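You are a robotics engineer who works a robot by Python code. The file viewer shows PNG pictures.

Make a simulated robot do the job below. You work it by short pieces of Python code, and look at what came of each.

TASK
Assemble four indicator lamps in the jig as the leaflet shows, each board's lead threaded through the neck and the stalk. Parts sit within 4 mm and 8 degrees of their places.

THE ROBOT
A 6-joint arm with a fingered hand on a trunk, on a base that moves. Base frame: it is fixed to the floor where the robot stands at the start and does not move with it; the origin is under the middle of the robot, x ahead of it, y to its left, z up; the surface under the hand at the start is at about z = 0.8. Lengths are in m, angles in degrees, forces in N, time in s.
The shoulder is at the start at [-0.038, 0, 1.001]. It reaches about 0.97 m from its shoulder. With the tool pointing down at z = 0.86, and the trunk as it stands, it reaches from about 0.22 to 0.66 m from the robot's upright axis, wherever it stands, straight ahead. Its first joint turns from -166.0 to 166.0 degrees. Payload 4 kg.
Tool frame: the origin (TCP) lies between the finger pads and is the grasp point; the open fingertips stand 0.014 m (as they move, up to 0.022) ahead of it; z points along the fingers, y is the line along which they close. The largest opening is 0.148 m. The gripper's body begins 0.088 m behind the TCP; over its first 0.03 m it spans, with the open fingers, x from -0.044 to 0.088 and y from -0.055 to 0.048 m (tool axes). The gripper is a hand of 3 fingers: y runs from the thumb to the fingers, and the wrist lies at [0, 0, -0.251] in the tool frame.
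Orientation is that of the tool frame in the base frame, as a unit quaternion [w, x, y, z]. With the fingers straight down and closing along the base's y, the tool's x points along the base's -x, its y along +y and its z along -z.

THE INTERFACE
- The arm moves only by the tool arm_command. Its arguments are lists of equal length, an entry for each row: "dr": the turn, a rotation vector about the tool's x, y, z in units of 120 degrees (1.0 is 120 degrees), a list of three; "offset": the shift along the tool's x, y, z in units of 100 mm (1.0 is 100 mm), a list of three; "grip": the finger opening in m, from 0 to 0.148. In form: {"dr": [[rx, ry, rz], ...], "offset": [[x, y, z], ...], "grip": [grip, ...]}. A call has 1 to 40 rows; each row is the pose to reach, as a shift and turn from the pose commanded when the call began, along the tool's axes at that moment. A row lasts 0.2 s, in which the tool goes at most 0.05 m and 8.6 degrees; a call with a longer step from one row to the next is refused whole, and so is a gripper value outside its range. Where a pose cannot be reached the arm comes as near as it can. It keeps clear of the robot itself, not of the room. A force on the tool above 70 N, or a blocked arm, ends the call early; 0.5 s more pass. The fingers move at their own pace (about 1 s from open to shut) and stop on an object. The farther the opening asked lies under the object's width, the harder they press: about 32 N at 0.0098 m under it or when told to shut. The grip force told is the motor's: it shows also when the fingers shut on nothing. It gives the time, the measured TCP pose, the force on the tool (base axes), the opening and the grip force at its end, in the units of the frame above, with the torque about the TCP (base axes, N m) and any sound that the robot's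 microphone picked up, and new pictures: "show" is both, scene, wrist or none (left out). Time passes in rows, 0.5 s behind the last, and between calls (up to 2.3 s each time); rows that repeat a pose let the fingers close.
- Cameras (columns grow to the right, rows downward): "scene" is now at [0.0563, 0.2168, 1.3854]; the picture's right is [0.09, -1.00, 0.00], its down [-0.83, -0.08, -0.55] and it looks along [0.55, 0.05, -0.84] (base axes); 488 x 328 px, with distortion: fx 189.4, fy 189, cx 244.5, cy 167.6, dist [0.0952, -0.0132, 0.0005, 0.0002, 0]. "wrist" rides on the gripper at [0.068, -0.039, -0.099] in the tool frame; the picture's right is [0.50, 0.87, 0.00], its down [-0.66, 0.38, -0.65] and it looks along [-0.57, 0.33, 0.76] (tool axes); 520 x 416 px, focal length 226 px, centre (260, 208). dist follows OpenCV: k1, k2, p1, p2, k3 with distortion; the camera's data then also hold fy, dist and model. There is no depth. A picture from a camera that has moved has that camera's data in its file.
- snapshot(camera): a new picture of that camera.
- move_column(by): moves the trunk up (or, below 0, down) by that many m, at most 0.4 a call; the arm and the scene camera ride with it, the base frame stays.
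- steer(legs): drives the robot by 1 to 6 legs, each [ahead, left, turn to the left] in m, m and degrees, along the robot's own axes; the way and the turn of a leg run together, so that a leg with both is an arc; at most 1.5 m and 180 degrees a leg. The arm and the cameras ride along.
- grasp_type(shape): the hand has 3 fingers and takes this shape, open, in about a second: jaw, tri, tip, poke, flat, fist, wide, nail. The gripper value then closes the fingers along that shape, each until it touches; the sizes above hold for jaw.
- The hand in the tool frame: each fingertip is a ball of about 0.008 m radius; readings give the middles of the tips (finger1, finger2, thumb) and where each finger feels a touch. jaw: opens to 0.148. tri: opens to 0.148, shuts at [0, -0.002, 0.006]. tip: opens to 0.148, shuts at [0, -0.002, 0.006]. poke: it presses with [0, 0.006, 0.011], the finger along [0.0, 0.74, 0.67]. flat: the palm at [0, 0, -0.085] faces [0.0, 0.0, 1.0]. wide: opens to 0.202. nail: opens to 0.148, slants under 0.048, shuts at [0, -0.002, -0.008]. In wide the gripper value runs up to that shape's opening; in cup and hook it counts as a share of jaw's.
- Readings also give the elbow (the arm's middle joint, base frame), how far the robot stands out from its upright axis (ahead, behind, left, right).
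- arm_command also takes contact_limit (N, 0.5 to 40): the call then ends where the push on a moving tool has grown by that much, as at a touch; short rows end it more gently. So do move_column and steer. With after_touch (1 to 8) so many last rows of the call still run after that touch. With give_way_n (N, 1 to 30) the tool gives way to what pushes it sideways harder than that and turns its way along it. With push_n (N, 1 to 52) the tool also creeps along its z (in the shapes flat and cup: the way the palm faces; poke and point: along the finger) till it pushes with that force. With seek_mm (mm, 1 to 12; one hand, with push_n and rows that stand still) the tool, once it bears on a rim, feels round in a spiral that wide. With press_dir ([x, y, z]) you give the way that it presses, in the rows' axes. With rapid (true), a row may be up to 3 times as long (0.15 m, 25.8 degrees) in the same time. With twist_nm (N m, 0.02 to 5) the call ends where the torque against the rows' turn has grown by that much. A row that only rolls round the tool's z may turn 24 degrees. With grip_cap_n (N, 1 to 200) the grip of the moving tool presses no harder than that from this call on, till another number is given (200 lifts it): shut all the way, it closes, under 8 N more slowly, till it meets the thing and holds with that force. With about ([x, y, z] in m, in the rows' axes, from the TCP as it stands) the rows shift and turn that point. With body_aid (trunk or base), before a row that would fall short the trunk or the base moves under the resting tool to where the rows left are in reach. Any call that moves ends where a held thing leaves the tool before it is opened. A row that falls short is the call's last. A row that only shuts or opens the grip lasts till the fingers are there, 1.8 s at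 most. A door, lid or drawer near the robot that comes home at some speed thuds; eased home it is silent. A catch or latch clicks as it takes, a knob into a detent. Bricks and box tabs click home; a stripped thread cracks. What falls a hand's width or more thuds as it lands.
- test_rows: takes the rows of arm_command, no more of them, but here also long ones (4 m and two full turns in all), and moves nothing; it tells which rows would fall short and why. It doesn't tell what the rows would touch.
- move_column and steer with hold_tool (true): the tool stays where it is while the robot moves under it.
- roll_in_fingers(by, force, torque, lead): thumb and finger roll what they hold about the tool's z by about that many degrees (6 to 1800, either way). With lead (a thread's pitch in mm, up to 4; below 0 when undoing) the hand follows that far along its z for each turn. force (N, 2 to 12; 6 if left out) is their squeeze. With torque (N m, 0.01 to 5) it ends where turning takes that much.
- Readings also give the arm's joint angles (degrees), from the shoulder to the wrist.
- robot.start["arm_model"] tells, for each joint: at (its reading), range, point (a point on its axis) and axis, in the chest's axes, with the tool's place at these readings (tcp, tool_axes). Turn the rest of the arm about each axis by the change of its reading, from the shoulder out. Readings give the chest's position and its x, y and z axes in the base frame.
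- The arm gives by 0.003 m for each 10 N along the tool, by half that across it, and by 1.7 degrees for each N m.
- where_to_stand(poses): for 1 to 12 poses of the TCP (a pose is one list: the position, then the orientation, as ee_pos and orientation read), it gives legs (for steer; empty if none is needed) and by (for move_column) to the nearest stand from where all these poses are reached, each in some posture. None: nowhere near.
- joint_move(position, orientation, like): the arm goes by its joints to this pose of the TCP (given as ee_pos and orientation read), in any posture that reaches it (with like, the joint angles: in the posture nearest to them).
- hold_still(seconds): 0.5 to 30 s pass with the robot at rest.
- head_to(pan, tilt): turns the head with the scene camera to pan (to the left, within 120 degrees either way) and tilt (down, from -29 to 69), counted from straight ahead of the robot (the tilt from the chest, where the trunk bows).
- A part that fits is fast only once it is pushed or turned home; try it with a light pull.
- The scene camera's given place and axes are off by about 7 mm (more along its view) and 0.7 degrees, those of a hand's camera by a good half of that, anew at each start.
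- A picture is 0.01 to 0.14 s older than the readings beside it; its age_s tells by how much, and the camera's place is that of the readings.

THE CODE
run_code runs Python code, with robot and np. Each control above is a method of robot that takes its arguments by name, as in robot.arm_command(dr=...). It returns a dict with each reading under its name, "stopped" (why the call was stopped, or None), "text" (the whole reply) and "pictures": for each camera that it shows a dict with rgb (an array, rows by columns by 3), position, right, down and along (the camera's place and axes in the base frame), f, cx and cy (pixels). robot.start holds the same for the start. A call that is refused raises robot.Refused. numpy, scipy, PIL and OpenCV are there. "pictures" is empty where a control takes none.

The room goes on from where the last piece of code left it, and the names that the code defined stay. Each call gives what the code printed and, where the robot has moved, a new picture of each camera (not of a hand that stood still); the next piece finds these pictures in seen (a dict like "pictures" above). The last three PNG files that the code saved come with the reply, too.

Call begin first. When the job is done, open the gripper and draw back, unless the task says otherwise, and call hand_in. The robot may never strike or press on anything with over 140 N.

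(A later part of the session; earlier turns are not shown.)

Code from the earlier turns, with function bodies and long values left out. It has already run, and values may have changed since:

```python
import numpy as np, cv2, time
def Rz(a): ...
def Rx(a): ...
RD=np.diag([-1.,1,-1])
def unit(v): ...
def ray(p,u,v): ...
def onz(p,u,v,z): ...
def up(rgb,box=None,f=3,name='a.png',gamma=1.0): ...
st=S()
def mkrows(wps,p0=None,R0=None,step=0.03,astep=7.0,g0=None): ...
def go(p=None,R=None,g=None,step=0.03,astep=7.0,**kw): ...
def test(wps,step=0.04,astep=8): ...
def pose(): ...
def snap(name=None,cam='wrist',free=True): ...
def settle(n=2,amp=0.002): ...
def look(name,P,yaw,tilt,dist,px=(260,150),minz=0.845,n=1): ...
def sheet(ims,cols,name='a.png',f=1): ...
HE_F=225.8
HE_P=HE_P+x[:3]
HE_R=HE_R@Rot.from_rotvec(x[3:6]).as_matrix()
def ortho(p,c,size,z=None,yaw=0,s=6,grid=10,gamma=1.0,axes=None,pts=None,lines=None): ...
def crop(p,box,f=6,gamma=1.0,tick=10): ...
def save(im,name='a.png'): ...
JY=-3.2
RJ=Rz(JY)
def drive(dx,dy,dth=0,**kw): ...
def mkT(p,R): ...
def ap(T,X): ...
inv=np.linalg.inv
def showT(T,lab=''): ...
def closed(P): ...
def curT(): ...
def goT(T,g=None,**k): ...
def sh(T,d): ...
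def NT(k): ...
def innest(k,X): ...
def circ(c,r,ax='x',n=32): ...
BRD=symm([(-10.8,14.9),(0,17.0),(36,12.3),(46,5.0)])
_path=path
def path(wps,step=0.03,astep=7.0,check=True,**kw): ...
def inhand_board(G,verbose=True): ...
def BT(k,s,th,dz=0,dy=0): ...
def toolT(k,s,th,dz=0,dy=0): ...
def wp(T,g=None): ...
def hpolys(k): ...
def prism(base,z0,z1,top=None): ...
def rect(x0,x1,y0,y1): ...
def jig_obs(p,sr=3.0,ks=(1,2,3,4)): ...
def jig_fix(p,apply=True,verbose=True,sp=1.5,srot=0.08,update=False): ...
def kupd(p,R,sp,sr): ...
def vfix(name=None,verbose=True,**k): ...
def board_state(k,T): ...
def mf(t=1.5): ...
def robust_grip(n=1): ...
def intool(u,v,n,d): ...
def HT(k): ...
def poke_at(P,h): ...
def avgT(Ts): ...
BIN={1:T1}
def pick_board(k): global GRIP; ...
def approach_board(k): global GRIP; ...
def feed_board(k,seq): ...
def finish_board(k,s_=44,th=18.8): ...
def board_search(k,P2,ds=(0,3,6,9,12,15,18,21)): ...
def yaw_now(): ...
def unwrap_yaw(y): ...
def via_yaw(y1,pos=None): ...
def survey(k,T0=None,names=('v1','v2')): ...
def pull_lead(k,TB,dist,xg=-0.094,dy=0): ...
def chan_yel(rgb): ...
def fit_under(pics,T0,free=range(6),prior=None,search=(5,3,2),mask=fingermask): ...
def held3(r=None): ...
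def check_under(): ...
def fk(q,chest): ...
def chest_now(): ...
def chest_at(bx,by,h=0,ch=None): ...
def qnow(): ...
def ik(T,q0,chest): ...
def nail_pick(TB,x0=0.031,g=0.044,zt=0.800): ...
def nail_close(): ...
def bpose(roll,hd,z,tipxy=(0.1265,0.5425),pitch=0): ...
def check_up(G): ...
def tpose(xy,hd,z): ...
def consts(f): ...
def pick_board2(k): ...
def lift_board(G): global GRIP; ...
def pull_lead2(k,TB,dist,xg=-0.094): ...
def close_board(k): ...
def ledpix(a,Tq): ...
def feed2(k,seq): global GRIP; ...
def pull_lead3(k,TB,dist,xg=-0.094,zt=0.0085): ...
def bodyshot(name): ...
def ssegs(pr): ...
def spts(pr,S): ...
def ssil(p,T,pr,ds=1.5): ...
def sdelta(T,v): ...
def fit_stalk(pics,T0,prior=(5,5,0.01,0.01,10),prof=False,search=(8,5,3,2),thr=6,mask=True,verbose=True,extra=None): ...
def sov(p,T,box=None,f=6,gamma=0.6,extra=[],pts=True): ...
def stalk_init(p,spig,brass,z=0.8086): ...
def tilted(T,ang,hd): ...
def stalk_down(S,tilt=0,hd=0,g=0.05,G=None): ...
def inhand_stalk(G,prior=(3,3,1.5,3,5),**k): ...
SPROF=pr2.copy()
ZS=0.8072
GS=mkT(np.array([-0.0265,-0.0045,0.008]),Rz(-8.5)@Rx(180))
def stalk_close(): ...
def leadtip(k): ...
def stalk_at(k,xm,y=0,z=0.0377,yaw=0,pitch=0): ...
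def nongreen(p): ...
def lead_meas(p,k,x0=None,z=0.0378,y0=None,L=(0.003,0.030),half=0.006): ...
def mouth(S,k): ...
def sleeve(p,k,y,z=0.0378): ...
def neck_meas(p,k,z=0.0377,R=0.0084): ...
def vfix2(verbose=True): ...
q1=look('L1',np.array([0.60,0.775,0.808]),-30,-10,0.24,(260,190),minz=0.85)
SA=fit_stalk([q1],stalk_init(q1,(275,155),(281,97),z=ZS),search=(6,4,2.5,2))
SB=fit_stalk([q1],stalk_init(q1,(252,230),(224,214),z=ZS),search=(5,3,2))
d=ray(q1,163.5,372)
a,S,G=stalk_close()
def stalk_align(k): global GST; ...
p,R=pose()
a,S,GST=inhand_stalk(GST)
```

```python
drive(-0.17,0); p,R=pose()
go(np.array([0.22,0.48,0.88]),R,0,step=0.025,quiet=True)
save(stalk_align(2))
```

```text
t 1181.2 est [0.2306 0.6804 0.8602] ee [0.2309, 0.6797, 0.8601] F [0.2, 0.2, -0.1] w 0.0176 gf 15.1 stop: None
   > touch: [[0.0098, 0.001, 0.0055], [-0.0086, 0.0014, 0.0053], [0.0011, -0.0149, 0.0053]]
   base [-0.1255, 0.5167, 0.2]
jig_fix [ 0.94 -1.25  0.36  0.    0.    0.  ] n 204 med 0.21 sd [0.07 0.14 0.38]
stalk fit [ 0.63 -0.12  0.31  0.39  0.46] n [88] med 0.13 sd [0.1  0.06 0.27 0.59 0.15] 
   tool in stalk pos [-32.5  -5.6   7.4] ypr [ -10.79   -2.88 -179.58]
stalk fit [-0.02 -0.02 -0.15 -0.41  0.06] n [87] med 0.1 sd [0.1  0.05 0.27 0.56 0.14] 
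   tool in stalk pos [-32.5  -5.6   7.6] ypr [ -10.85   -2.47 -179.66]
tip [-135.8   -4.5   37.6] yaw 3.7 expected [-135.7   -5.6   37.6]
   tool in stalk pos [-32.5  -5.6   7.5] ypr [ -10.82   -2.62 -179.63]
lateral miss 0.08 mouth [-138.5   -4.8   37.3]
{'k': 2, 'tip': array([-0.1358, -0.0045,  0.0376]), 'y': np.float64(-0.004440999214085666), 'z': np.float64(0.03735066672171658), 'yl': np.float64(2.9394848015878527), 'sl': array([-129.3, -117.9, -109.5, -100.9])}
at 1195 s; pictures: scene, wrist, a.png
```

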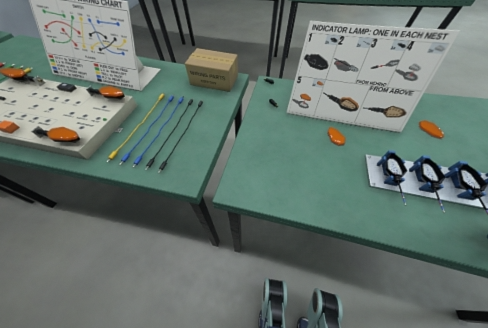

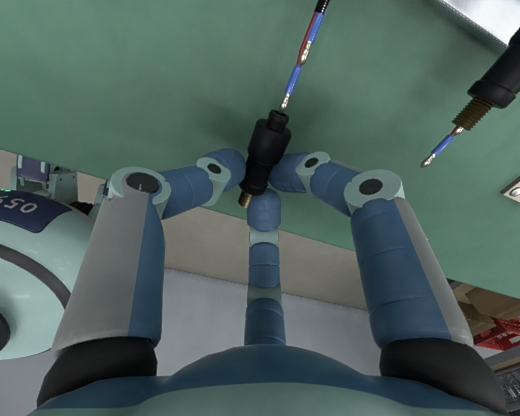

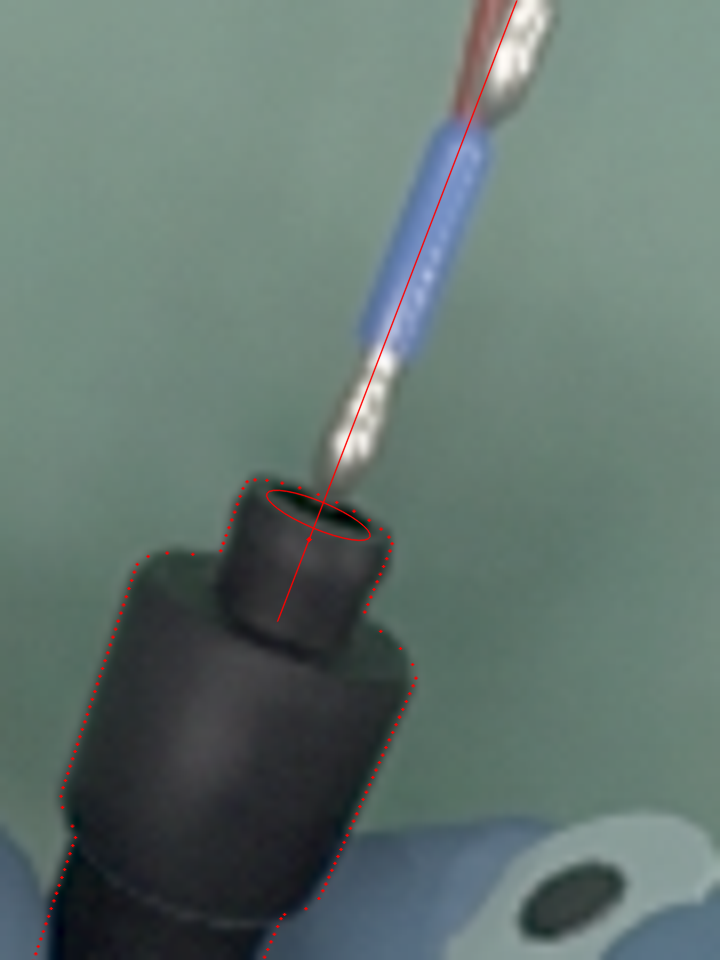

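```python
def stalk_thread():
    global GST
    A=st.al; k=A['k']; t=A['tip']; sl=np.tan(np.radians(A['yl']))
    r=goT(stalk_at(k,t[0]+0.005,A['y']+sl*0.008,A['z'],A['yl'])@GST,0,step=0.001,contact_limit=1.5,quiet=True)
    a=snap(); s2=sleeve(a,k,A['y']+sl*0.02,A['z']); print('sleeve',s2,'before',A['sl']); S=curT()@inv(GST)
    i1=sov(a,S,box=(220,20,360,200),f=5)
    if r['stopped'] or len(s2)<1 or abs(s2[-1]-A['sl'][-1])>1.6: print('NOT IN'); return i1
    for d in (0.02,0.035,0.05):
        r=goT(stalk_at(k,t[0]+d,A['y']+sl*(d+0.003),A['z'],A['yl']*(1-max(0,d-0.02)/0.06))@GST,0,step=0.003,contact_limit=1.5,quiet=True)
        if r['stopped']: return sov(snap(),curT()@inv(GST),box=(220,20,360,200),f=5)
    a=vfix2(); yn,xe,zn=neck_meas(a,k); print('neck',np.round([yn*1e3,xe*1e3,zn*1e3],1),'mouth',mouth(curT()@inv(GST),k))
    yn=np.clip(yn,-0.0012,0.0012)
    r=goT(stalk_at(k,-0.0645,yn,0.0377)@GST,0,step=0.003,astep=0.5,contact_limit=1.5,quiet=True)
    a=vfix2(); S=fit_stalk([a],curT()@inv(GST),search=(3,2),prior=(1,1,0.1,0.3,1)); GST=inv(S)@curT(); yn,xe,zn=neck_meas(a,k); print('neck',np.round([yn*1e3,xe*1e3,zn*1e3],1),'mouth',mouth(S,k)); A['yn']=yn
    i2=sov(a,S,box=(220,0,380,240),f=5,extra=hpolys(k)+[ap(BIN[k],closed(BRD))])
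    return np.hstack([np.pad(i1,((0,i2.shape[0]-i1.shape[0]),(0,0),(0,0))),i2])
save(stalk_thread())
```

```text
sleeve [-128.6 -117.2 -108.8  -99.8] before [-129.3 -117.9 -109.5 -100.9]
jig_fix [ 0.51 -0.71  0.61  0.    0.   -0.  ] n 135 med 0.23 sd [0.06 0.16 0.36]
neck [ -0.8 -60.4  42. ] mouth [-85.2  -2.1  37.5]
jig_fix [ 0.73 -0.16  0.59  0.   -0.   -0.  ] n 211 med 0.13 sd [0.05 0.08 0.2 ]
stalk fit [-0.04 -0.05 -0.07  0.04 -0.01] n [85] med 0.13 sd [0.09 0.04 0.14 0.28 0.12] 
neck [ -0.6 -60.5  39.9] mouth [-63.8  -0.9  38.3]
at 1204 s; pictures: scene, wrist, a.png
```

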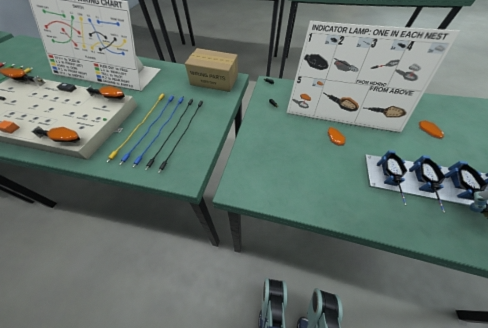

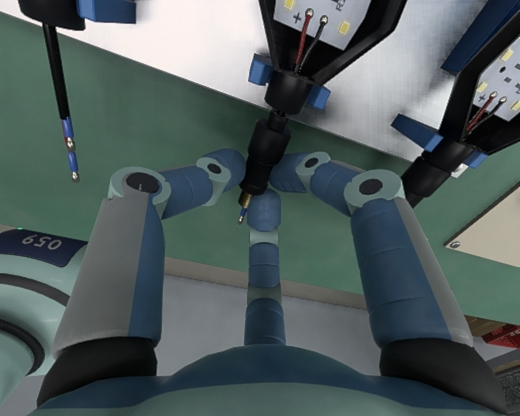

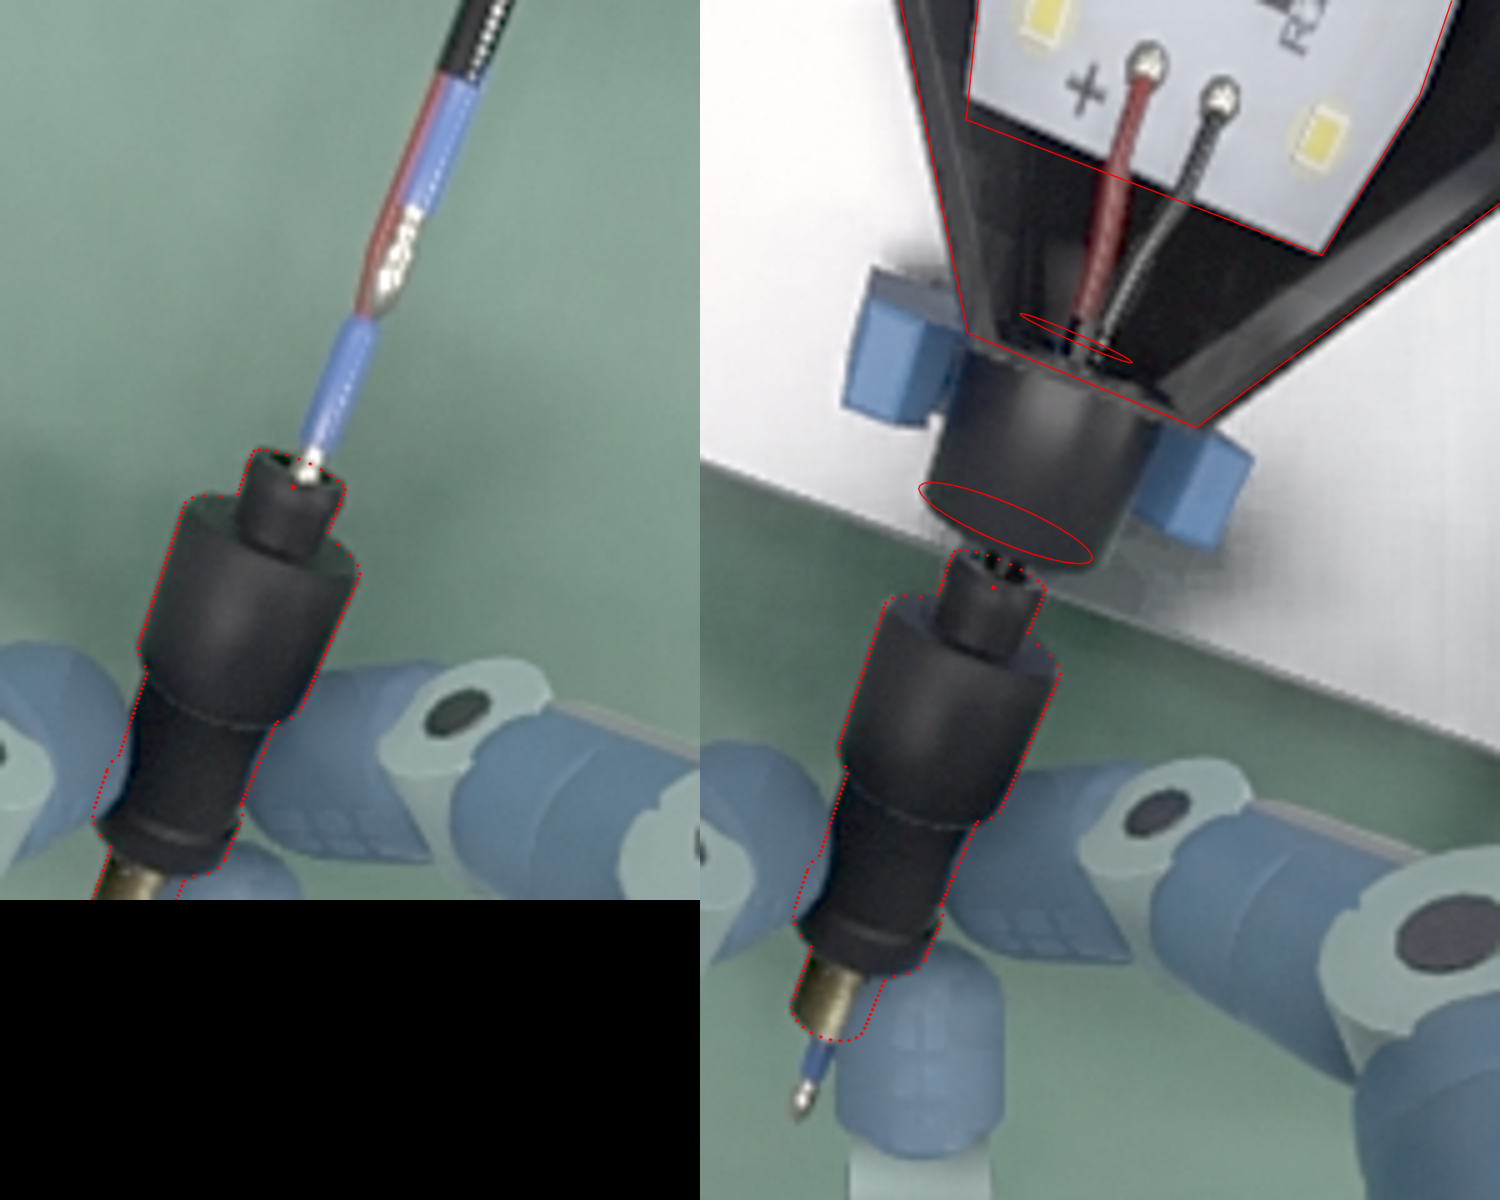

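```python
def stalk_home():
    A=st.al; k=A['k']; yn=A['yn']; snapd=False; ims=[]
    for xm in (-0.0622,-0.0595,-0.057,-0.055,-0.0535,-0.052):
        r=goT(stalk_at(k,xm,yn,0.0377)@GST,0,step=0.0008,astep=0.5,contact_limit=4,quiet=True)
        if 'heard' in r['text']: print(xm,[l for l in r['text'].split('\n') if 'heard' in l]); snapd=snapd or 'snap' in r['text']
        a=vfix2(False); print(xm,'mouth',mouth(curT()@inv(GST),k),'F',r['contact_force'])
        if r['stopped'] or snapd: break
    ims.append(sov(a,curT()@inv(GST),box=(230,50,340,230),f=5,extra=hpolys(k)))
    if not snapd: print('NO SNAP'); return ims
    goT(stalk_at(k,-0.0570,yn/2,0.0377)@GST,0,step=0.001,contact_limit=2.5,quiet=True); mf(1.0); a=vfix2(False); print('pulled: mouth',mouth(curT()@inv(GST),k))
    ims.append(sov(a,curT()@inv(GST),box=(230,50,340,230),f=5,extra=hpolys(k)))
    goT(stalk_at(k,-0.0535,0.0,0.0377)@GST,0,step=0.001,contact_limit=2.5,quiet=True); mf(1.0)
    p,R=pose(); path([(p,R,g) for g in (0.019,0.023,0.03,0.04,0.045)],quiet=True)
    go(p+[0,0,0.04],R,0.045,step=0.008,quiet=True); st.frozen=False
    a3=snap(); jig_fix(a3,srot=0.02); ims.append(sov(a3,stalk_at(k,-0.0535),box=(215,10,325,190),f=5,extra=hpolys(k)))
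    return ims
sheet(stalk_home(),3)
```

```text
-0.0622 mouth [-62.8  -0.7  38.3] F [0.5, -0.2, 0.0]
-0.0595 mouth [-59.8  -0.2  37.3] F [0.3, 0.8, 0.7]
t 1207.1 est [0.2639 0.1754 0.8444] ee [0.2638, 0.1754, 0.8444] F [-1.8, 0.7, -0.5] w 0.0179 gf 14.8 stop: stopped in row 4: the force on the tool changed by as much as was asked; the commanded pose now lies on the row's line, as far along as the tool got
   > touch: [[0.01, 0.0014, 0.0052], [-0.0081, 0.0007, 0.0044], [0.0009, -0.0148, 0.0064]]
   > stopped in row 4: the force on the tool changed by as much as was asked; the commanded pose now lies on the row's line, as far along as the tool got
-0.057 mouth [-58.6  -0.7  37.6] F [-1.8, 0.7, -0.5]
NO SNAP
at 1207 s; pictures: scene, wrist, a.png
```

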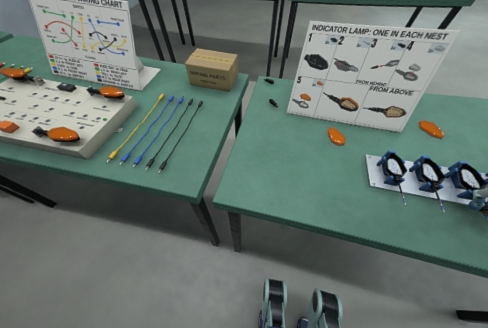

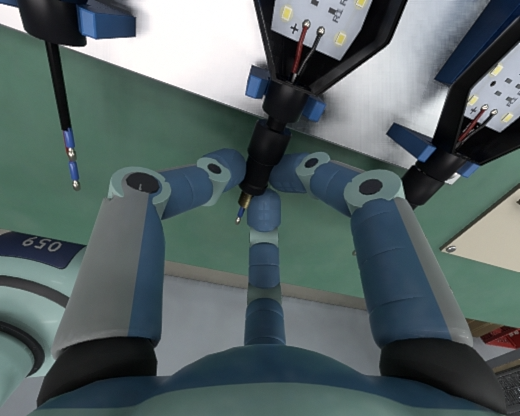

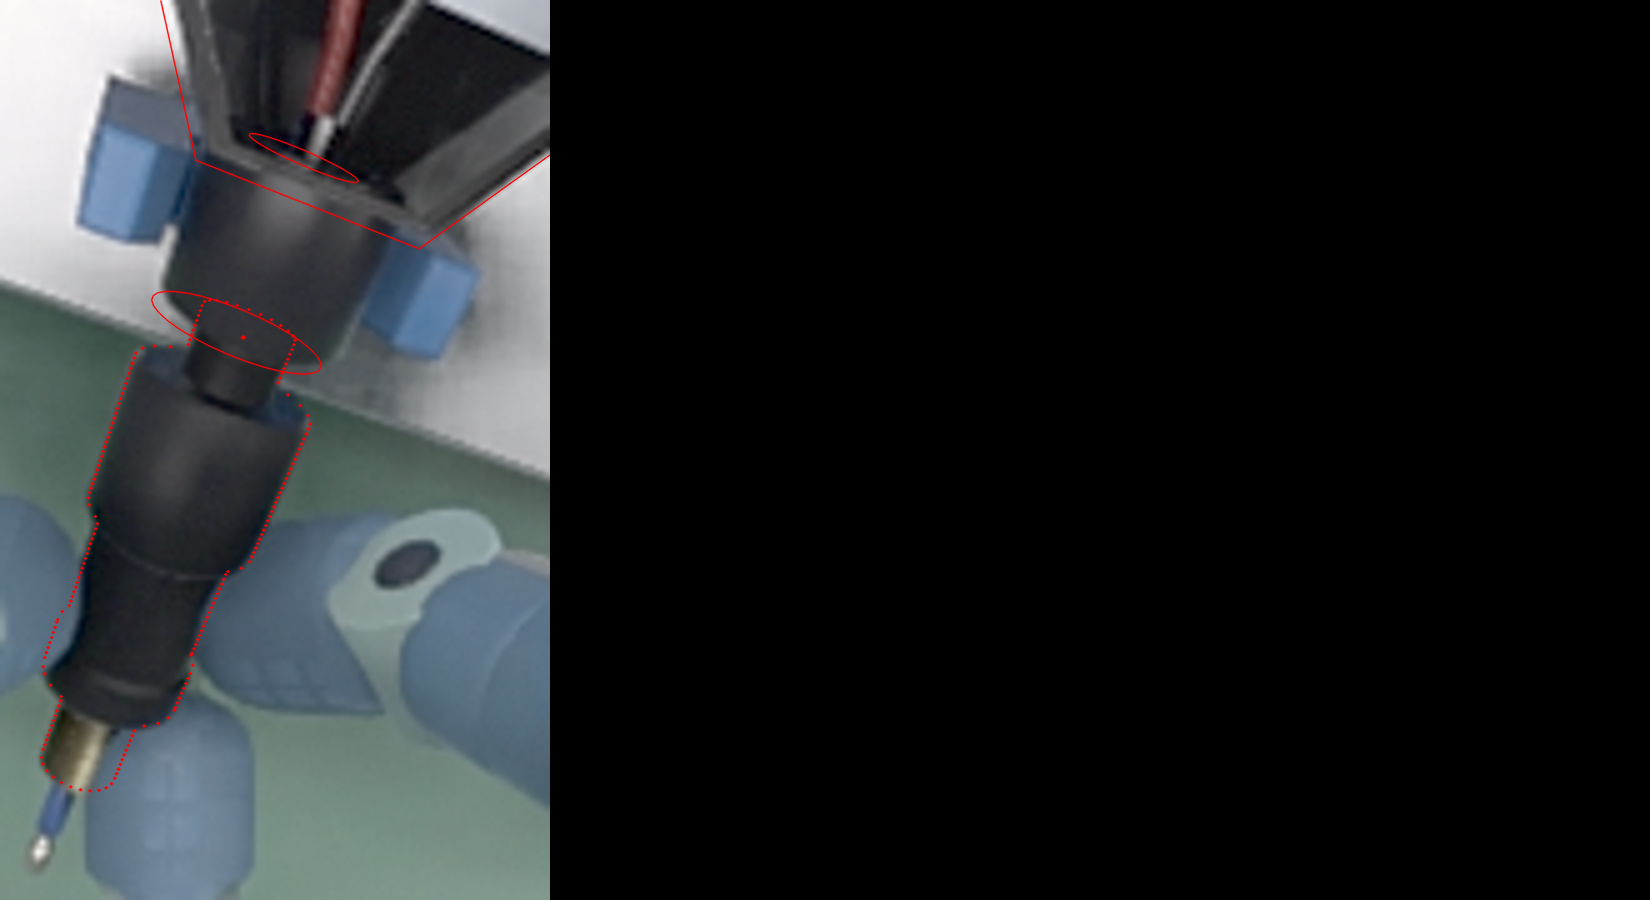

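```python
def try_enter(offs):
    A=st.al; k=A['k']
    for dy,dz in offs:
        m=mouth(curT()@inv(GST),k)*1e-3
        goT(stalk_at(k,-0.0615,m[1],m[2])@GST,0,step=0.0015,astep=0.5,quiet=True)
        a=vfix2(False); yn=np.clip(neck_meas(a,k)[0],-0.0012,0.0012)+dy+0.37*dz
        for i in range(2):
            goT(stalk_at(k,-0.0610,yn,0.0377+dz)@GST,0,step=0.0015,astep=0.5,quiet=True); a=vfix2(False)
        print('try',dy*1e3,dz*1e3,'yn',round(yn*1e3,2),'mouth',mouth(curT()@inv(GST),k))
        r=goT(stalk_at(k,-0.0562,yn,0.0377+dz)@GST,0,step=0.0007,astep=0.5,contact_limit=3,quiet=True)
        F=mf(0.8); a=vfix2(False); m=mouth(curT()@inv(GST),k); print('   ->',m,[l for l in r['text'].split('\n') if 'heard' in l])
        if m[0]>-57.4 and F[0]>-1.2: A['yn']=yn; A['zn']=0.0377+dz; return True,a,'snap' in r['text']
    return False,a,False
ok,a,sn=try_enter([(0,0.0008),(0,-0.0008)])
save(sov(a,curT()@inv(GST),box=(230,50,340,230),f=5,extra=hpolys(2)))
```

```text
try 0.0 0.8 yn -0.11 mouth [-60.9  -0.5  38.2]
t 1211.6 est [0.264  0.1769 0.8445] ee [0.2639, 0.1769, 0.8445] F [-1.7, -0.1, 0.2] w 0.0179 gf 15.4 stop: stopped in row 7: the force on the tool changed by as much as was asked; the commanded pose now lies on the row's line, as far along as the tool got
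   > touch: [[0.0105, 0.0012, 0.005], [-0.0078, 0.0014, 0.005], [0.0009, -0.0145, 0.0054]]
   > stopped in row 7: the force on the tool changed by as much as was asked; the commanded pose now lies on the row's line, as far along as the tool got
   mean F (nest axes) [-1.35 -0.04 -0.14] w 0.0179 touch [[0.0097, 0.0007, 0.0055], [-0.008, 0.001, 0.0049], [0.0009, -0.015, 0.0063]]
   -> [-58.7   0.4  38.1] []
try 0.0 -0.8 yn -0.53 mouth [-60.8  -0.2  37. ]
t 1216.0 est [0.2632 0.1757 0.8446] ee [0.2631, 0.1757, 0.8446] F [-0.8, 0.8, 0.1] w 0.0179 gf 14.8 stop: stopped in row 6: the force on the tool changed by as much as was asked; the commanded pose now lies on the row's line, as far along as the tool got
   > touch: [[0.0103, 0.0006, 0.0054], [-0.0071, 0.0009, 0.005], [0.0015, -0.0157, 0.0059]]
   > stopped in row 6: the force on the tool changed by as much as was asked; the commanded pose now lies on the row's line, as far along as the tool got
   mean F (nest axes) [-1.27  0.2   0.12] w 0.0179 touch [[0.0101, 0.0007, 0.0042], [-0.008, 0.0008, 0.005], [0.0002, -0.015, 0.0062]]
   -> [-58.8  -1.1  37.6] []
at 1217 s; pictures: scene, wrist, a.png
```

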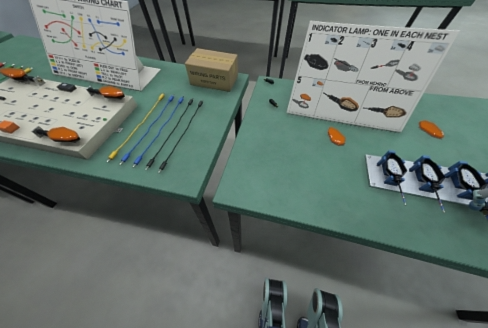

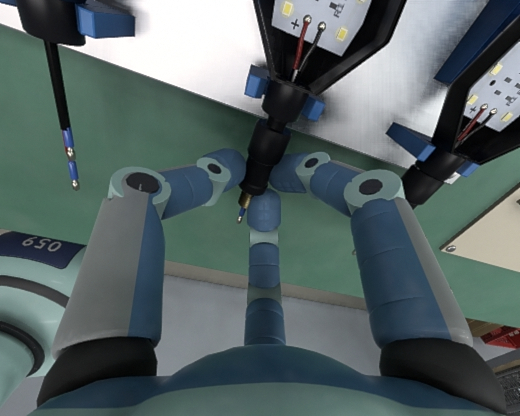

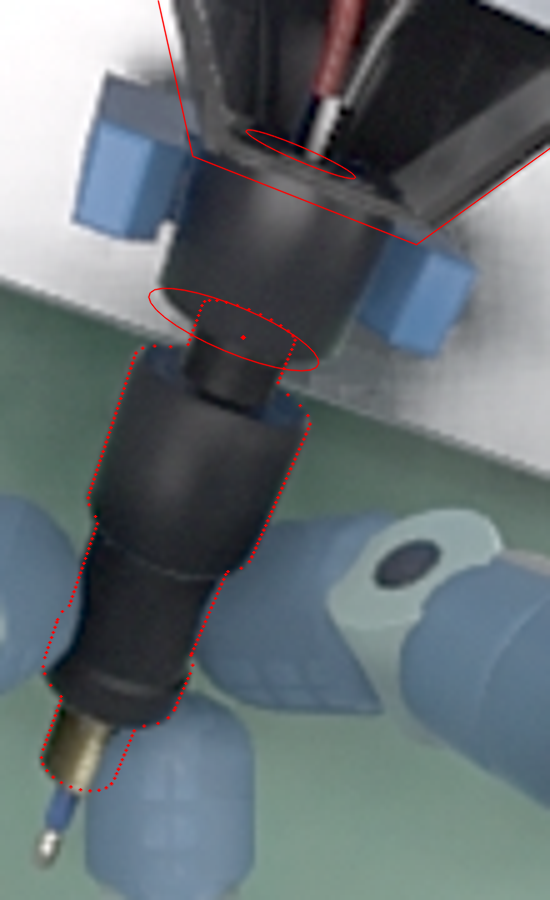

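```python
S=fit_stalk([a],curT()@inv(GST),search=(3,2),prior=(1,1,0.1,0.3,1)); print(mouth(S,2),np.array(neck_meas(a,2))*1e3)
g_=np.array(up(a['rgb'],(255,80,315,140),16,None,0.45))
o_=ortho(a,np.ravel(ap(NT(2),[-0.060,0,0.0377])),(30,30),yaw=JY,s=30,grid=5,gamma=0.45)
sheet([g_,o_],2)
```

```text
stalk fit [-0.21 -0.05 -0.06  0.15  0.08] n [69] med 0.24 sd [0.17 0.05 0.13 0.35 0.14] 
[-59.   -1.1  37.5] [ -0.5848 -58.825   39.5869]
at 1217 s; pictures: a.png
```

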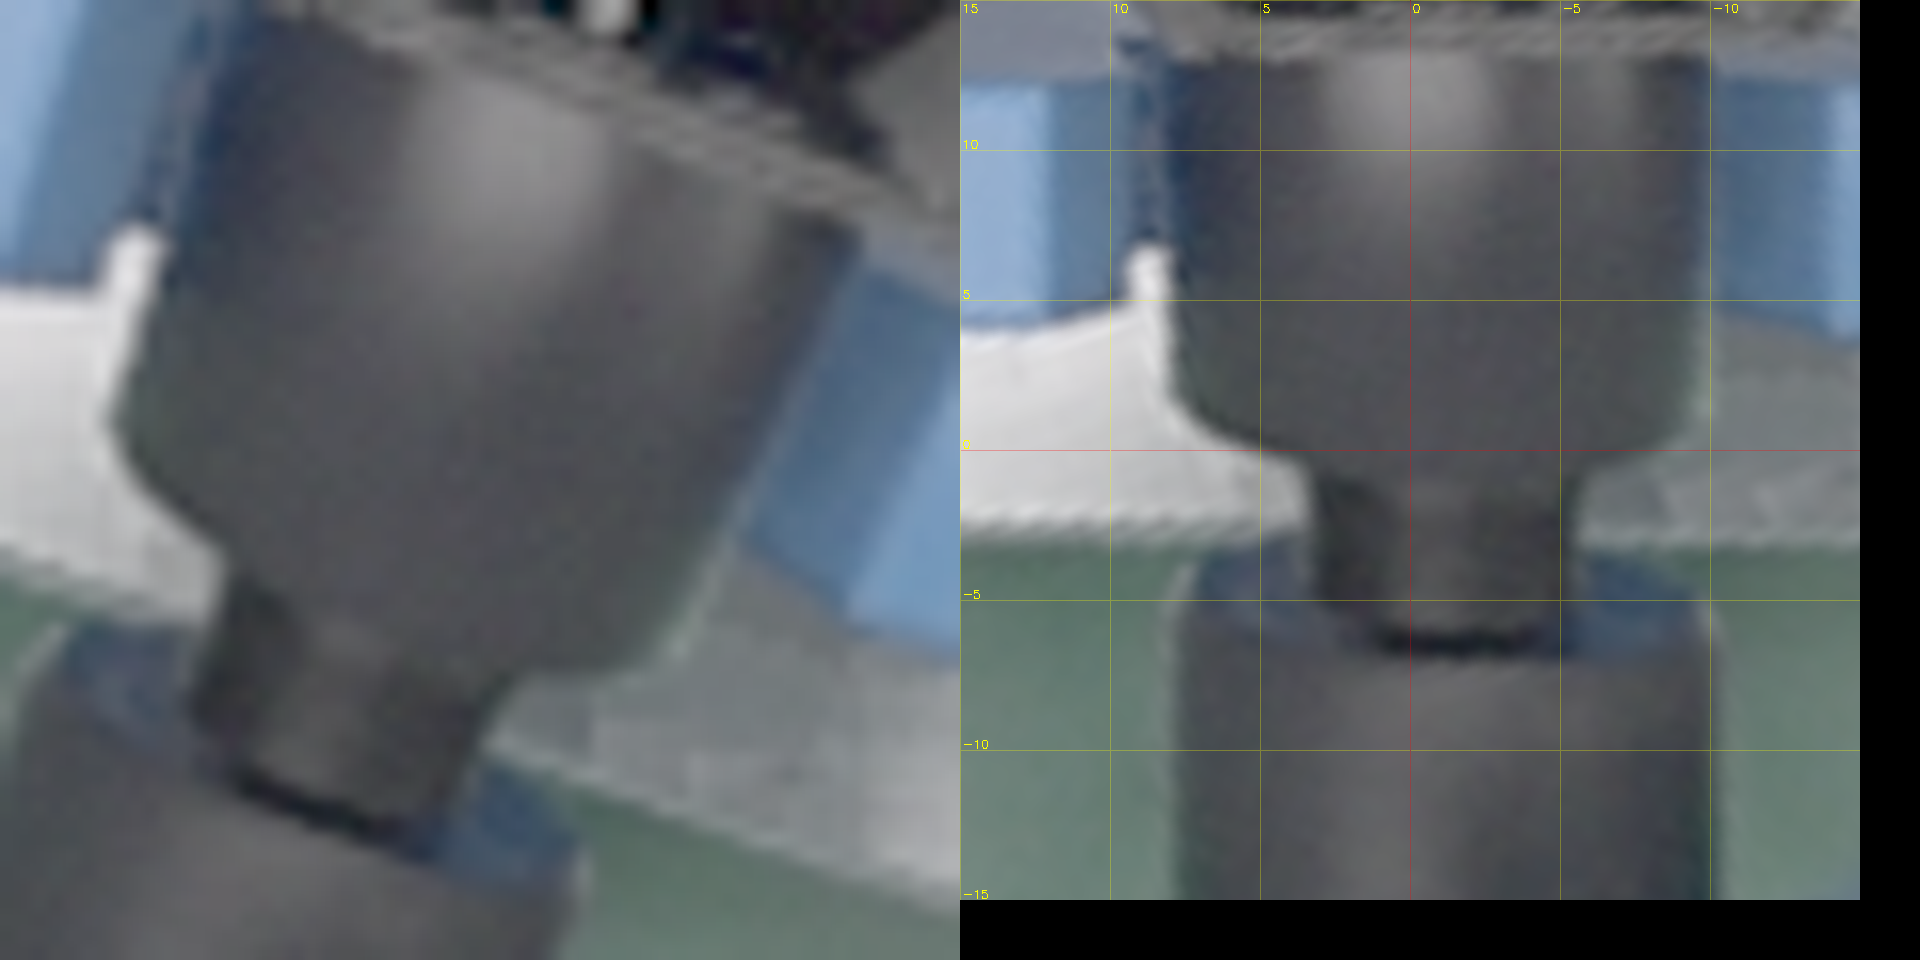

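```python
def tap_enter(dzs):
    A=st.al; k=A['k']; a=vfix2(False); yn,xe,_=neck_meas(a,k); st.taps=getattr(st,'taps',[])
    for dz in dzs:
        y=np.clip(yn,-0.0012,0.0012)+0.37*dz
        goT(stalk_at(k,min(xe,-0.0588)-0.0016,y,0.0377+dz)@GST,0,step=0.0015,astep=0.5,quiet=True)
        rows=mkrows([wp(stalk_at(k,-0.0562,y,0.0377+dz)@GST,0)],step=0.0007,astep=0.5)
        r=_path([wp(stalk_at(k,-0.0562,y,0.0377+dz)@GST,0)],step=0.0007,astep=0.5,contact_limit=3,quiet=True)
        a=vfix2(False); m=mouth(curT()@inv(GST),k); yn2,xe2,_=neck_meas(a,k); hd=[l for l in r['text'].split('\n') if 'heard' in l]
        print('TAP dz',dz*1e3,'mouth',m,'neck',round(yn2*1e3,1),round(xe2*1e3,1),'miss',round(m[1]-0.37*(m[2]-37.7)-yn2*1e3,2),hd)
        if m[0]>-57.5 or hd: A['yn']=m[1]*1e-3; A['zn']=m[2]*1e-3; return True,a,'snap' in r['text']
        yn,xe=yn2,xe2
    return False,a,False
import io,contextlib
def quietly(f,*a,**k):
    b=io.StringIO()
    try:
        with contextlib.redirect_stdout(b): o=f(*a,**k)
    finally: print('\n'.join(l for l in b.getvalue().split('\n') if l and not l.startswith(('t ','   > touch','   > stopped','   > mean'))))
    return o
ok,a,sn=quietly(tap_enter,[0,-0.0007,-0.0013,0.0007,0.0013,0])
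save(sov(a,curT()@inv(GST),box=(230,50,340,230),f=5,extra=hpolys(2)))
```

```text
TAP dz 0.0 mouth [-58.8  -1.   37.5] neck -0.5 -58.8 miss -0.39 []
TAP dz -0.7 mouth [-58.7  -0.1  37. ] neck -0.2 -60.6 miss 0.34 []
TAP dz -1.3 mouth [-58.8  -0.7  36.4] neck -0.4 -60.9 miss 0.21 []
TAP dz 0.7 mouth [-58.7   0.   38.3] neck -0.1 -61.0 miss -0.15 []
TAP dz 1.3 mouth [-55.9   0.9  38.6] neck 0.4 -59.7 miss 0.16 []
at 1230 s; pictures: scene, wrist, a.png
```

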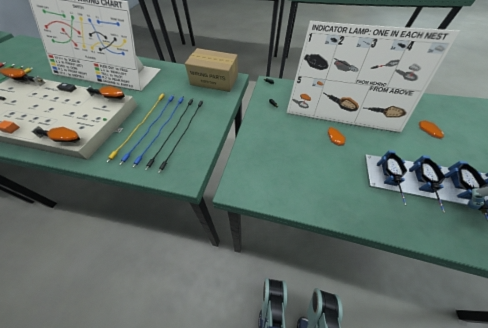

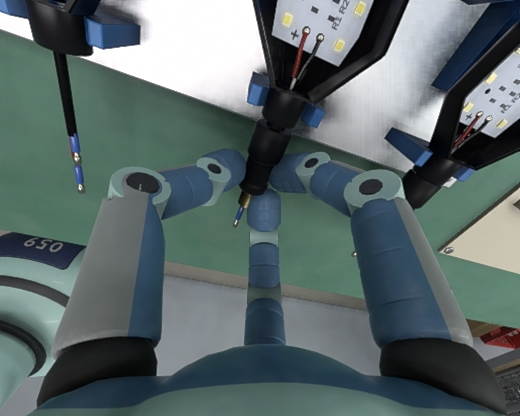

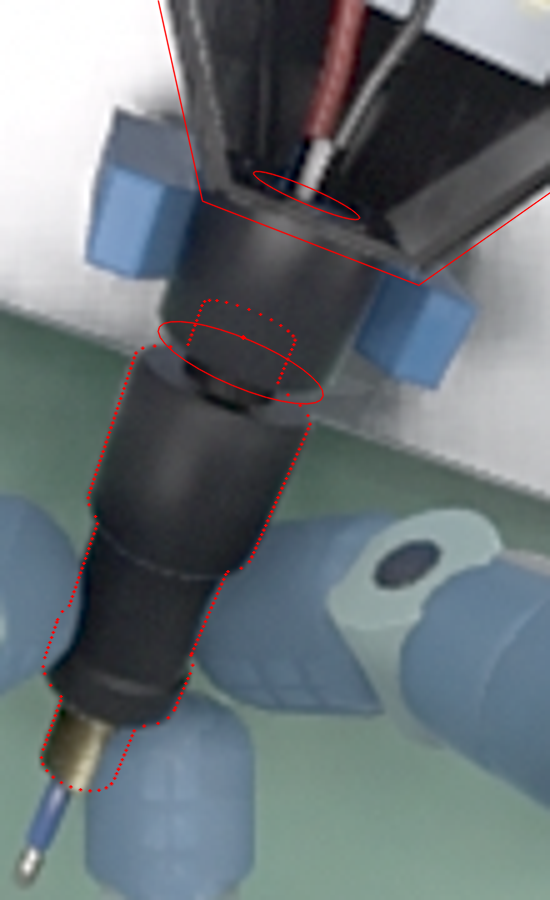

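```python
def stalk_home2(snapd=False):
    A=st.al; k=A['k']; yn=np.clip(A['yn'],-0.0005,0.0005); zn=A['zn']; ims=[]; a=vfix2(False)
    for xm in (() if snapd else (-0.0548,-0.0535,-0.0522,-0.051)):
        r=goT(stalk_at(k,xm,yn,zn)@GST,0,step=0.0008,astep=0.5,contact_limit=5,quiet=True)
        if 'heard' in r['text']: print(xm,[l for l in r['text'].split('\n') if 'heard' in l]); snapd=snapd or 'snap' in r['text']
        a=vfix2(False); print(xm,'mouth',mouth(curT()@inv(GST),k),'F',r['contact_force'])
        if r['stopped'] or snapd: break
    ims.append(sov(a,curT()@inv(GST),box=(230,50,340,230),f=5,extra=hpolys(k)))
    if not snapd: print('NO SNAP'); return ims
    goT(stalk_at(k,-0.0570,yn/2,zn)@GST,0,step=0.001,contact_limit=2.5,quiet=True); mf(1.0); a=vfix2(False); print('pulled: mouth',mouth(curT()@inv(GST),k))
    ims.append(sov(a,curT()@inv(GST),box=(230,50,340,230),f=5,extra=hpolys(k)))
    goT(stalk_at(k,-0.0535,0.0,zn)@GST,0,step=0.001,contact_limit=2.5,quiet=True); mf(1.0)
    p,R=pose(); path([(p,R,g) for g in (0.019,0.023,0.03,0.04,0.045)],quiet=True)
    go(p+[0,0,0.04],R,0.045,step=0.008,quiet=True); st.frozen=False
    a3=snap(); jig_fix(a3,srot=0.02); ims.append(sov(a3,stalk_at(k,-0.0535),box=(215,10,325,190),f=5,extra=hpolys(k)))
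    return ims
sheet(quietly(stalk_home2),3)
```

```text
-0.0548 mouth [-54.7   0.3  39.6] F [-0.6, -0.9, -0.1]
-0.0535 mouth [-53.7   0.1  38.5] F [-0.3, 0.1, 0.0]
-0.0522 ['heard: snap']
-0.0522 mouth [-52.5   0.8  37.5] F [-1.8, 0.0, 1.1]
   mean F (nest axes) [0.86 0.15 0.26] w 0.018 touch [[0.0097, 0.0014, 0.0055], [-0.0073, 0.0013, 0.0037], [0.0016, -0.0155, 0.0051]]
pulled: mouth [-55.    0.1  38.8]
   mean F (nest axes) [-0.35  0.11 -0.04] w 0.018 touch [[0.0094, 0.001, 0.005], [-0.0077, 0.0007, 0.0042], [0.0008, -0.0161, 0.0058]]
jig_fix [-0.55 -0.11 -0.01  0.   -0.   -0.07] n 175 med 0.09 sd [0.12 0.12 0.22]
at 1240 s; pictures: scene, wrist, a.png
```

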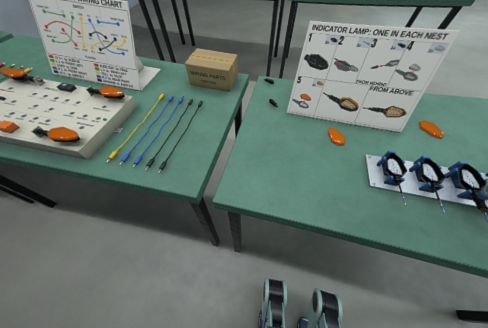

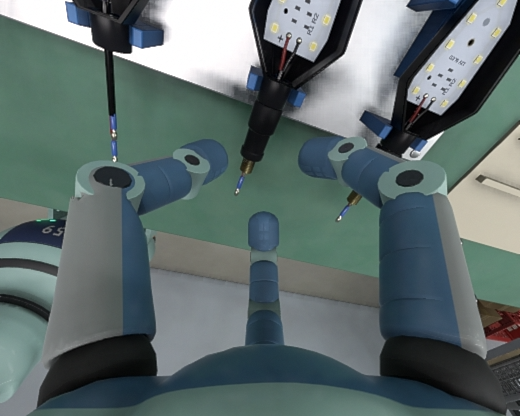

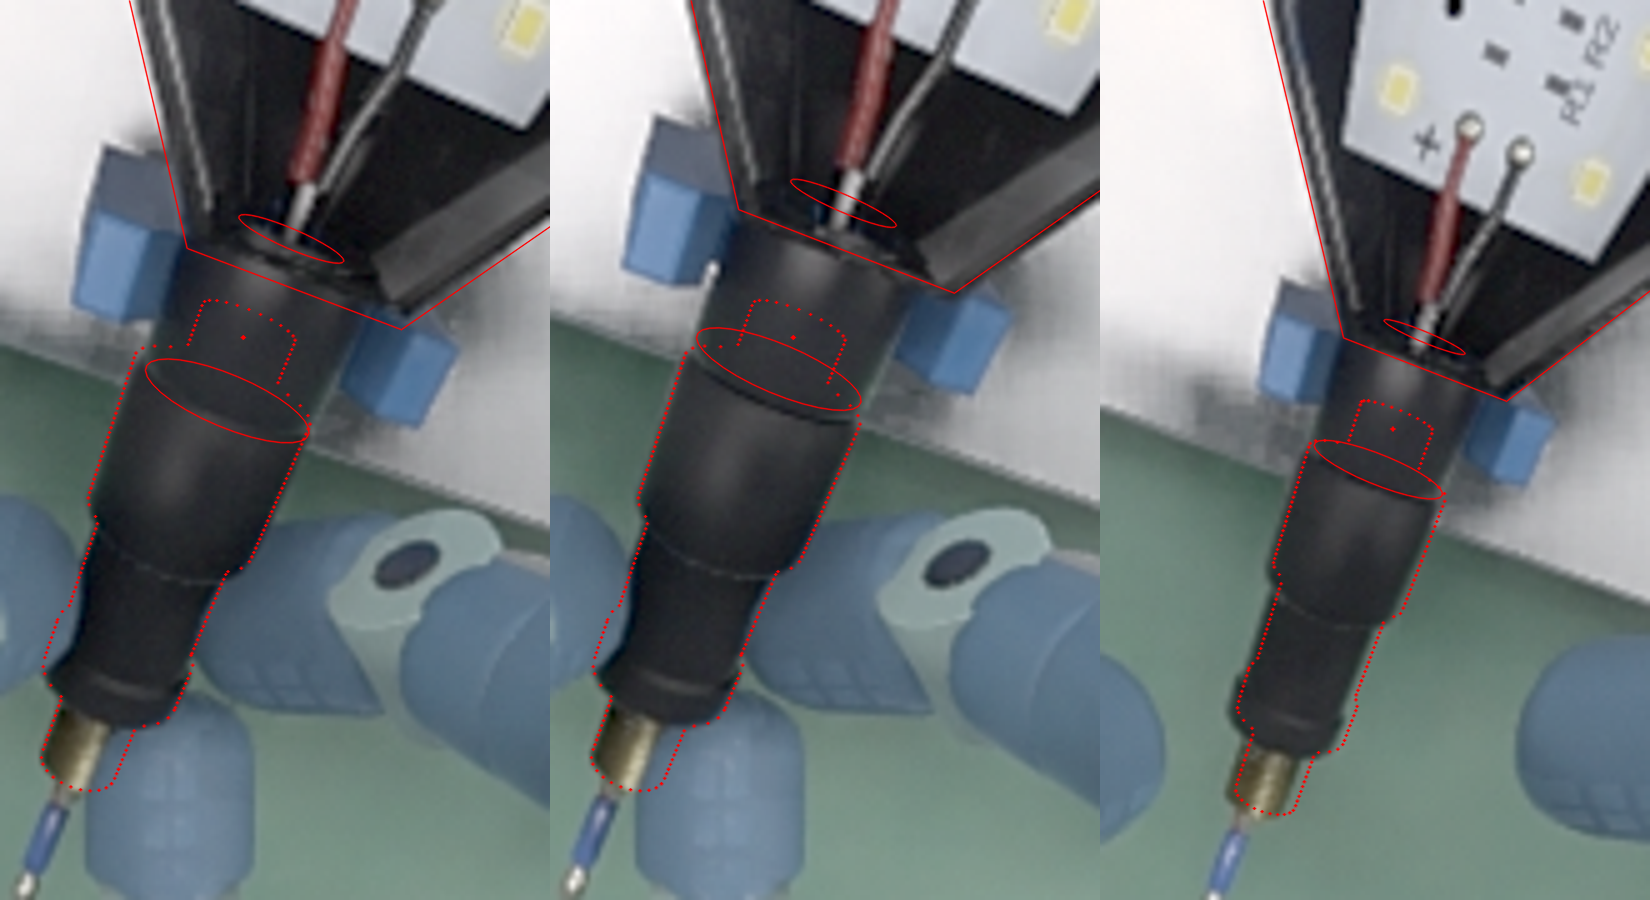

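```python
def tool_ray_plane(u,v,n,d):
    r_=HE_R@unit([(u-259.5)/HE_F,(v-207.5)/HE_F,1]); t=(d-n@HE_P)/(n@r_); return HE_P+r_*t
n_=np.array([0.5,-0.866,0]); e_=np.array([0.866,0.5,0])
for nm,(u,v) in (('g.05 distal',(352,146)),('g.05 mid',(415,177)),('g.018 distal',(314,162)),('g.018 mid',(372,186)),('open distal',(442,113)),('open mid',(464,173))):
    X=tool_ray_plane(u,v,n_,0.010); print(nm,'r',round(X@e_*1e3,1),'z',round(X[2]*1e3,1))
def hand_spheres(g):
    rt=g/2+0.008; f=np.clip((g-0.018)/0.032,0,1); J=[(rt,0.006,0.009),(0.030+0.014*f,-0.008,0.011),(0.047+0.016*f,-0.032,0.014),(0.04,-0.09,0.016)]
    S=[]
    for t in (30,150,270):
        e=np.array([np.cos(np.radians(t)),np.sin(np.radians(t)),0])
        for (r0,z0,a0),(r1,z1,a1) in zip(J[:-1],J[1:]):
            for s in np.linspace(0,1,5): S.append(np.r_[e*(r0+(r1-r0)*s)+[0,0,z0+(z1-z0)*s],a0+(a1-a0)*s])
    for z in np.arange(-0.11,-0.30,-0.02): S.append([0,0,z,0.055])
    S.append([0.07,-0.04,-0.115,0.03]); S.append([0.055,-0.03,-0.15,0.03])
    return np.array(S)
LA=np.array([0.617,0.688,0.80]); LU=unit([0.089,-0.010,0.16]); LV=unit(np.array([0.565,0.269,0.8])-LA); LV=unit(LV-LU*(LV@LU)); LN=np.cross(LU,LV)
def leaf_dist(X):
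    d=X-LA; u=np.clip(d@LU,0,0.31); v=np.clip(d@LV,0,0.43); return np.linalg.norm(d-u[:,None]*LU-v[:,None]*LV,axis=1)
def leaf_clear(T,g):
    S=hand_spheres(g); d=leaf_dist(ap(T,S[:,:3]))-S[:,3]; i=d.argmin(); return round(d[i]*1e3,1),(S[i]*1e3).round()
for tilt,hd in ((0,0),(6,-60),(8,-60),(10,-60),(8,-90),(8,-30),(12,-45)):
    Tg=tilted(SB@GS,tilt,hd); print(tilt,hd,leaf_clear(Tg,0.044),leaf_clear(sh(Tg,(0,0,0.03)),0.044),'tips z',(ap(Tg,[[0.026,0.015,0.006],[-0.026,0.015,0.006],[0,-0.03,0.006]])[:,2]*1e3).round(1))
```

```text
g.05 distal r 47.3 z -11.2
g.05 mid r 56.6 z -41.2
g.018 distal r 31.2 z -10.0
g.018 mid r 45.5 z -37.9
open distal r 76.9 z -16.5
open mid r 65.9 z -46.4
0 0 (np.float64(-9.4), array([-48.,  28., -26.,  13.])) (np.float64(1.4), array([-44.,  25., -20.,  12.])) tips z [809.2 809.2 809.2]
6 -60 (np.float64(-6.0), array([-48.,  28., -26.,  13.])) (np.float64(4.5), array([-44.,  25., -20.,  12.])) tips z [810.7 810.9 806.1]
8 -60 (np.float64(-4.8), array([-48.,  28., -26.,  13.])) (np.float64(5.4), array([-40.,  23., -14.,  12.])) tips z [811.2 811.5 805.1]
10 -60 (np.float64(-3.5), array([-48.,  28., -26.,  13.])) (np.float64(6.3), array([-40.,  23., -14.,  12.])) tips z [811.7 812.1 804.1]
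8 -90 (np.float64(-4.2), array([-48.,  28., -26.,  13.])) (np.float64(6.0), array([-44.,  25., -20.,  12.])) tips z [809.  813.  805.8]
8 -30 (np.float64(-6.7), array([-48.,  28., -26.,  13.])) (np.float64(4.0), array([-44.,  25., -20.,  12.])) tips z [812.8 809.5 805.5]
12 -45 (np.float64(-3.5), array([-48.,  28., -26.,  13.])) (np.float64(6.1), array([-40.,  23., -14.,  12.])) tips z [813.5 811.2 803.2]
at 1240 s; pictures: none, as the robot has not moved
```

```python
for extra in (0,120,240):
    Gm=mkT(np.array([-0.0265,0.0045,0.008]),Rz(188.5+extra)@Rx(180))
    for tilt,hd in ((0,0),(4,-45),(6,-30)):
        Tg=tilted(SB@Gm,tilt,hd); print(extra,tilt,hd,[leaf_clear(sh(Tg,(0,0,dz)),0.046) for dz in (0,0.028,0.06)])
p,R=pose(); go(np.array([0.25,0.45,0.90]),R,0.05,quiet=True); go(np.array([0.27,0.66,0.90]),R,0.05,quiet=True)
drive(0.18,0.0)
Gm=mkT(np.array([-0.0265,0.0045,0.008]),Rz(188.5+120)@Rx(180))
Tg=tilted(SB@Gm,4,-45); print(test([wp(sh(Tg,(-0.08,0.02,0.06))),wp(sh(Tg,(0,0,0.04))),wp(Tg)]))
```

```text
0 0 0 [(np.float64(7.9), array([  70.,  -40., -115.,   30.])), (np.float64(20.9), array([   0.,    0., -110.,   55.])), (np.float64(18.1), array([ -0., -56., -46.,  14.]))]
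0 4 -45 [(np.float64(14.9), array([  70.,  -40., -115.,   30.])), (np.float64(23.0), array([ -0., -50., -61.,  15.])), (np.float64(19.0), array([ -0., -56., -46.,  14.]))]
0 6 -30 [(np.float64(18.8), array([  70.,  -40., -115.,   30.])), (np.float64(22.1), array([ -0., -50., -61.,  15.])), (np.float64(18.5), array([ -0., -56., -46.,  14.]))]
120 0 0 [(np.float64(13.8), array([   0.,    0., -110.,   55.])), (np.float64(20.9), array([   0.,    0., -110.,   55.])), (np.float64(18.1), array([ 48.,  28., -46.,  14.]))]
120 4 -45 [(np.float64(20.4), array([   0.,    0., -110.,   55.])), (np.float64(23.0), array([ 44.,  25., -61.,  15.])), (np.float64(19.0), array([ 48.,  28., -46.,  14.]))]
120 6 -30 [(np.float64(22.1), array([   0.,    0., -110.,   55.])), (np.float64(22.1), array([ 44.,  25., -61.,  15.])), (np.float64(18.5), array([ 48.,  28., -46.,  14.]))]
240 0 0 [(np.float64(13.8), array([   0.,    0., -110.,   55.])), (np.float64(20.9), array([   0.,    0., -110.,   55.])), (np.float64(18.1), array([-48.,  28., -46.,  14.]))]
240 4 -45 [(np.float64(20.4), array([   0.,    0., -110.,   55.])), (np.float64(23.0), array([-44.,  25., -61.,  15.])), (np.float64(19.0), array([-48.,  28., -46.,  14.]))]
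240 6 -30 [(np.float64(22.1), array([   0.,    0., -110.,   55.])), (np.float64(22.1), array([-44.,  25., -61.,  15.])), (np.float64(18.5), array([-48.,  28., -46.,  14.]))]
t 1246.3 est [0.4472 0.6626 0.9002] ee [0.4466, 0.6624, 0.8995] F [0.5, -0.7, 0.5] w 0.0502 gf 0.0 stop: None
   base [0.0482, 0.5161, 0.4]
every row is in reach
fingertips at the last pose, as now bent (base frame): [[0.683, 0.724, 0.812], [0.628, 0.734, 0.808], [0.664, 0.777, 0.808]]
at 1246 s; pictures: scene, wrist
```

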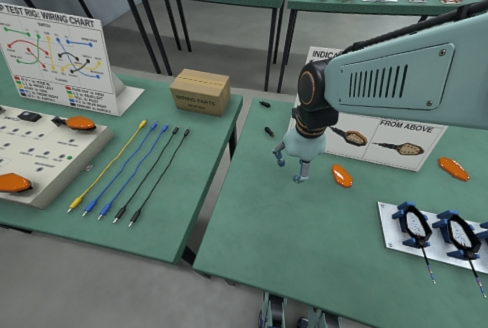

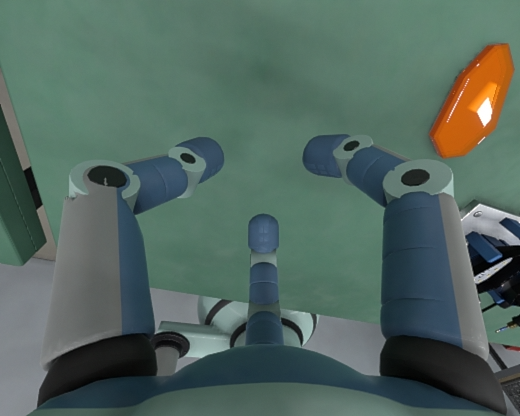

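```python
path([wp(sh(Tg,(-0.12,0.02,0.07)),0.046),wp(sh(Tg,(-0.03,0.02,0.06)),0.046)],step=0.02,quiet=True)
goT(sh(Tg,(0,0,0.06)),0.046,step=0.005,contact_limit=2.5,quiet=True)
a,S2=quietly(stalk_down,SB,4,-45,0.046,Gm)
save(sov(a,S2,box=(60,40,460,300),f=3))
```

```text
stalk fit [-1.33 -0.83 -0.   -0.    0.78] n [128] med 0.13 sd [0.06 0.03 0.01 0.01 0.11] 
stalk pos [680.6 758.1 807.2] ypr [42.19 -0.   -0.  ]
stalk fit [-0.14 -0.16  0.   -0.   -0.02] n [128] med 0.13 sd [0.06 0.03 0.01 0.01 0.09] 
tool in stalk pos [-27.3   5.5  10.3] ypr [-51.73  -3.02 177.56]
at 1257 s; pictures: scene, wrist, a.png
```

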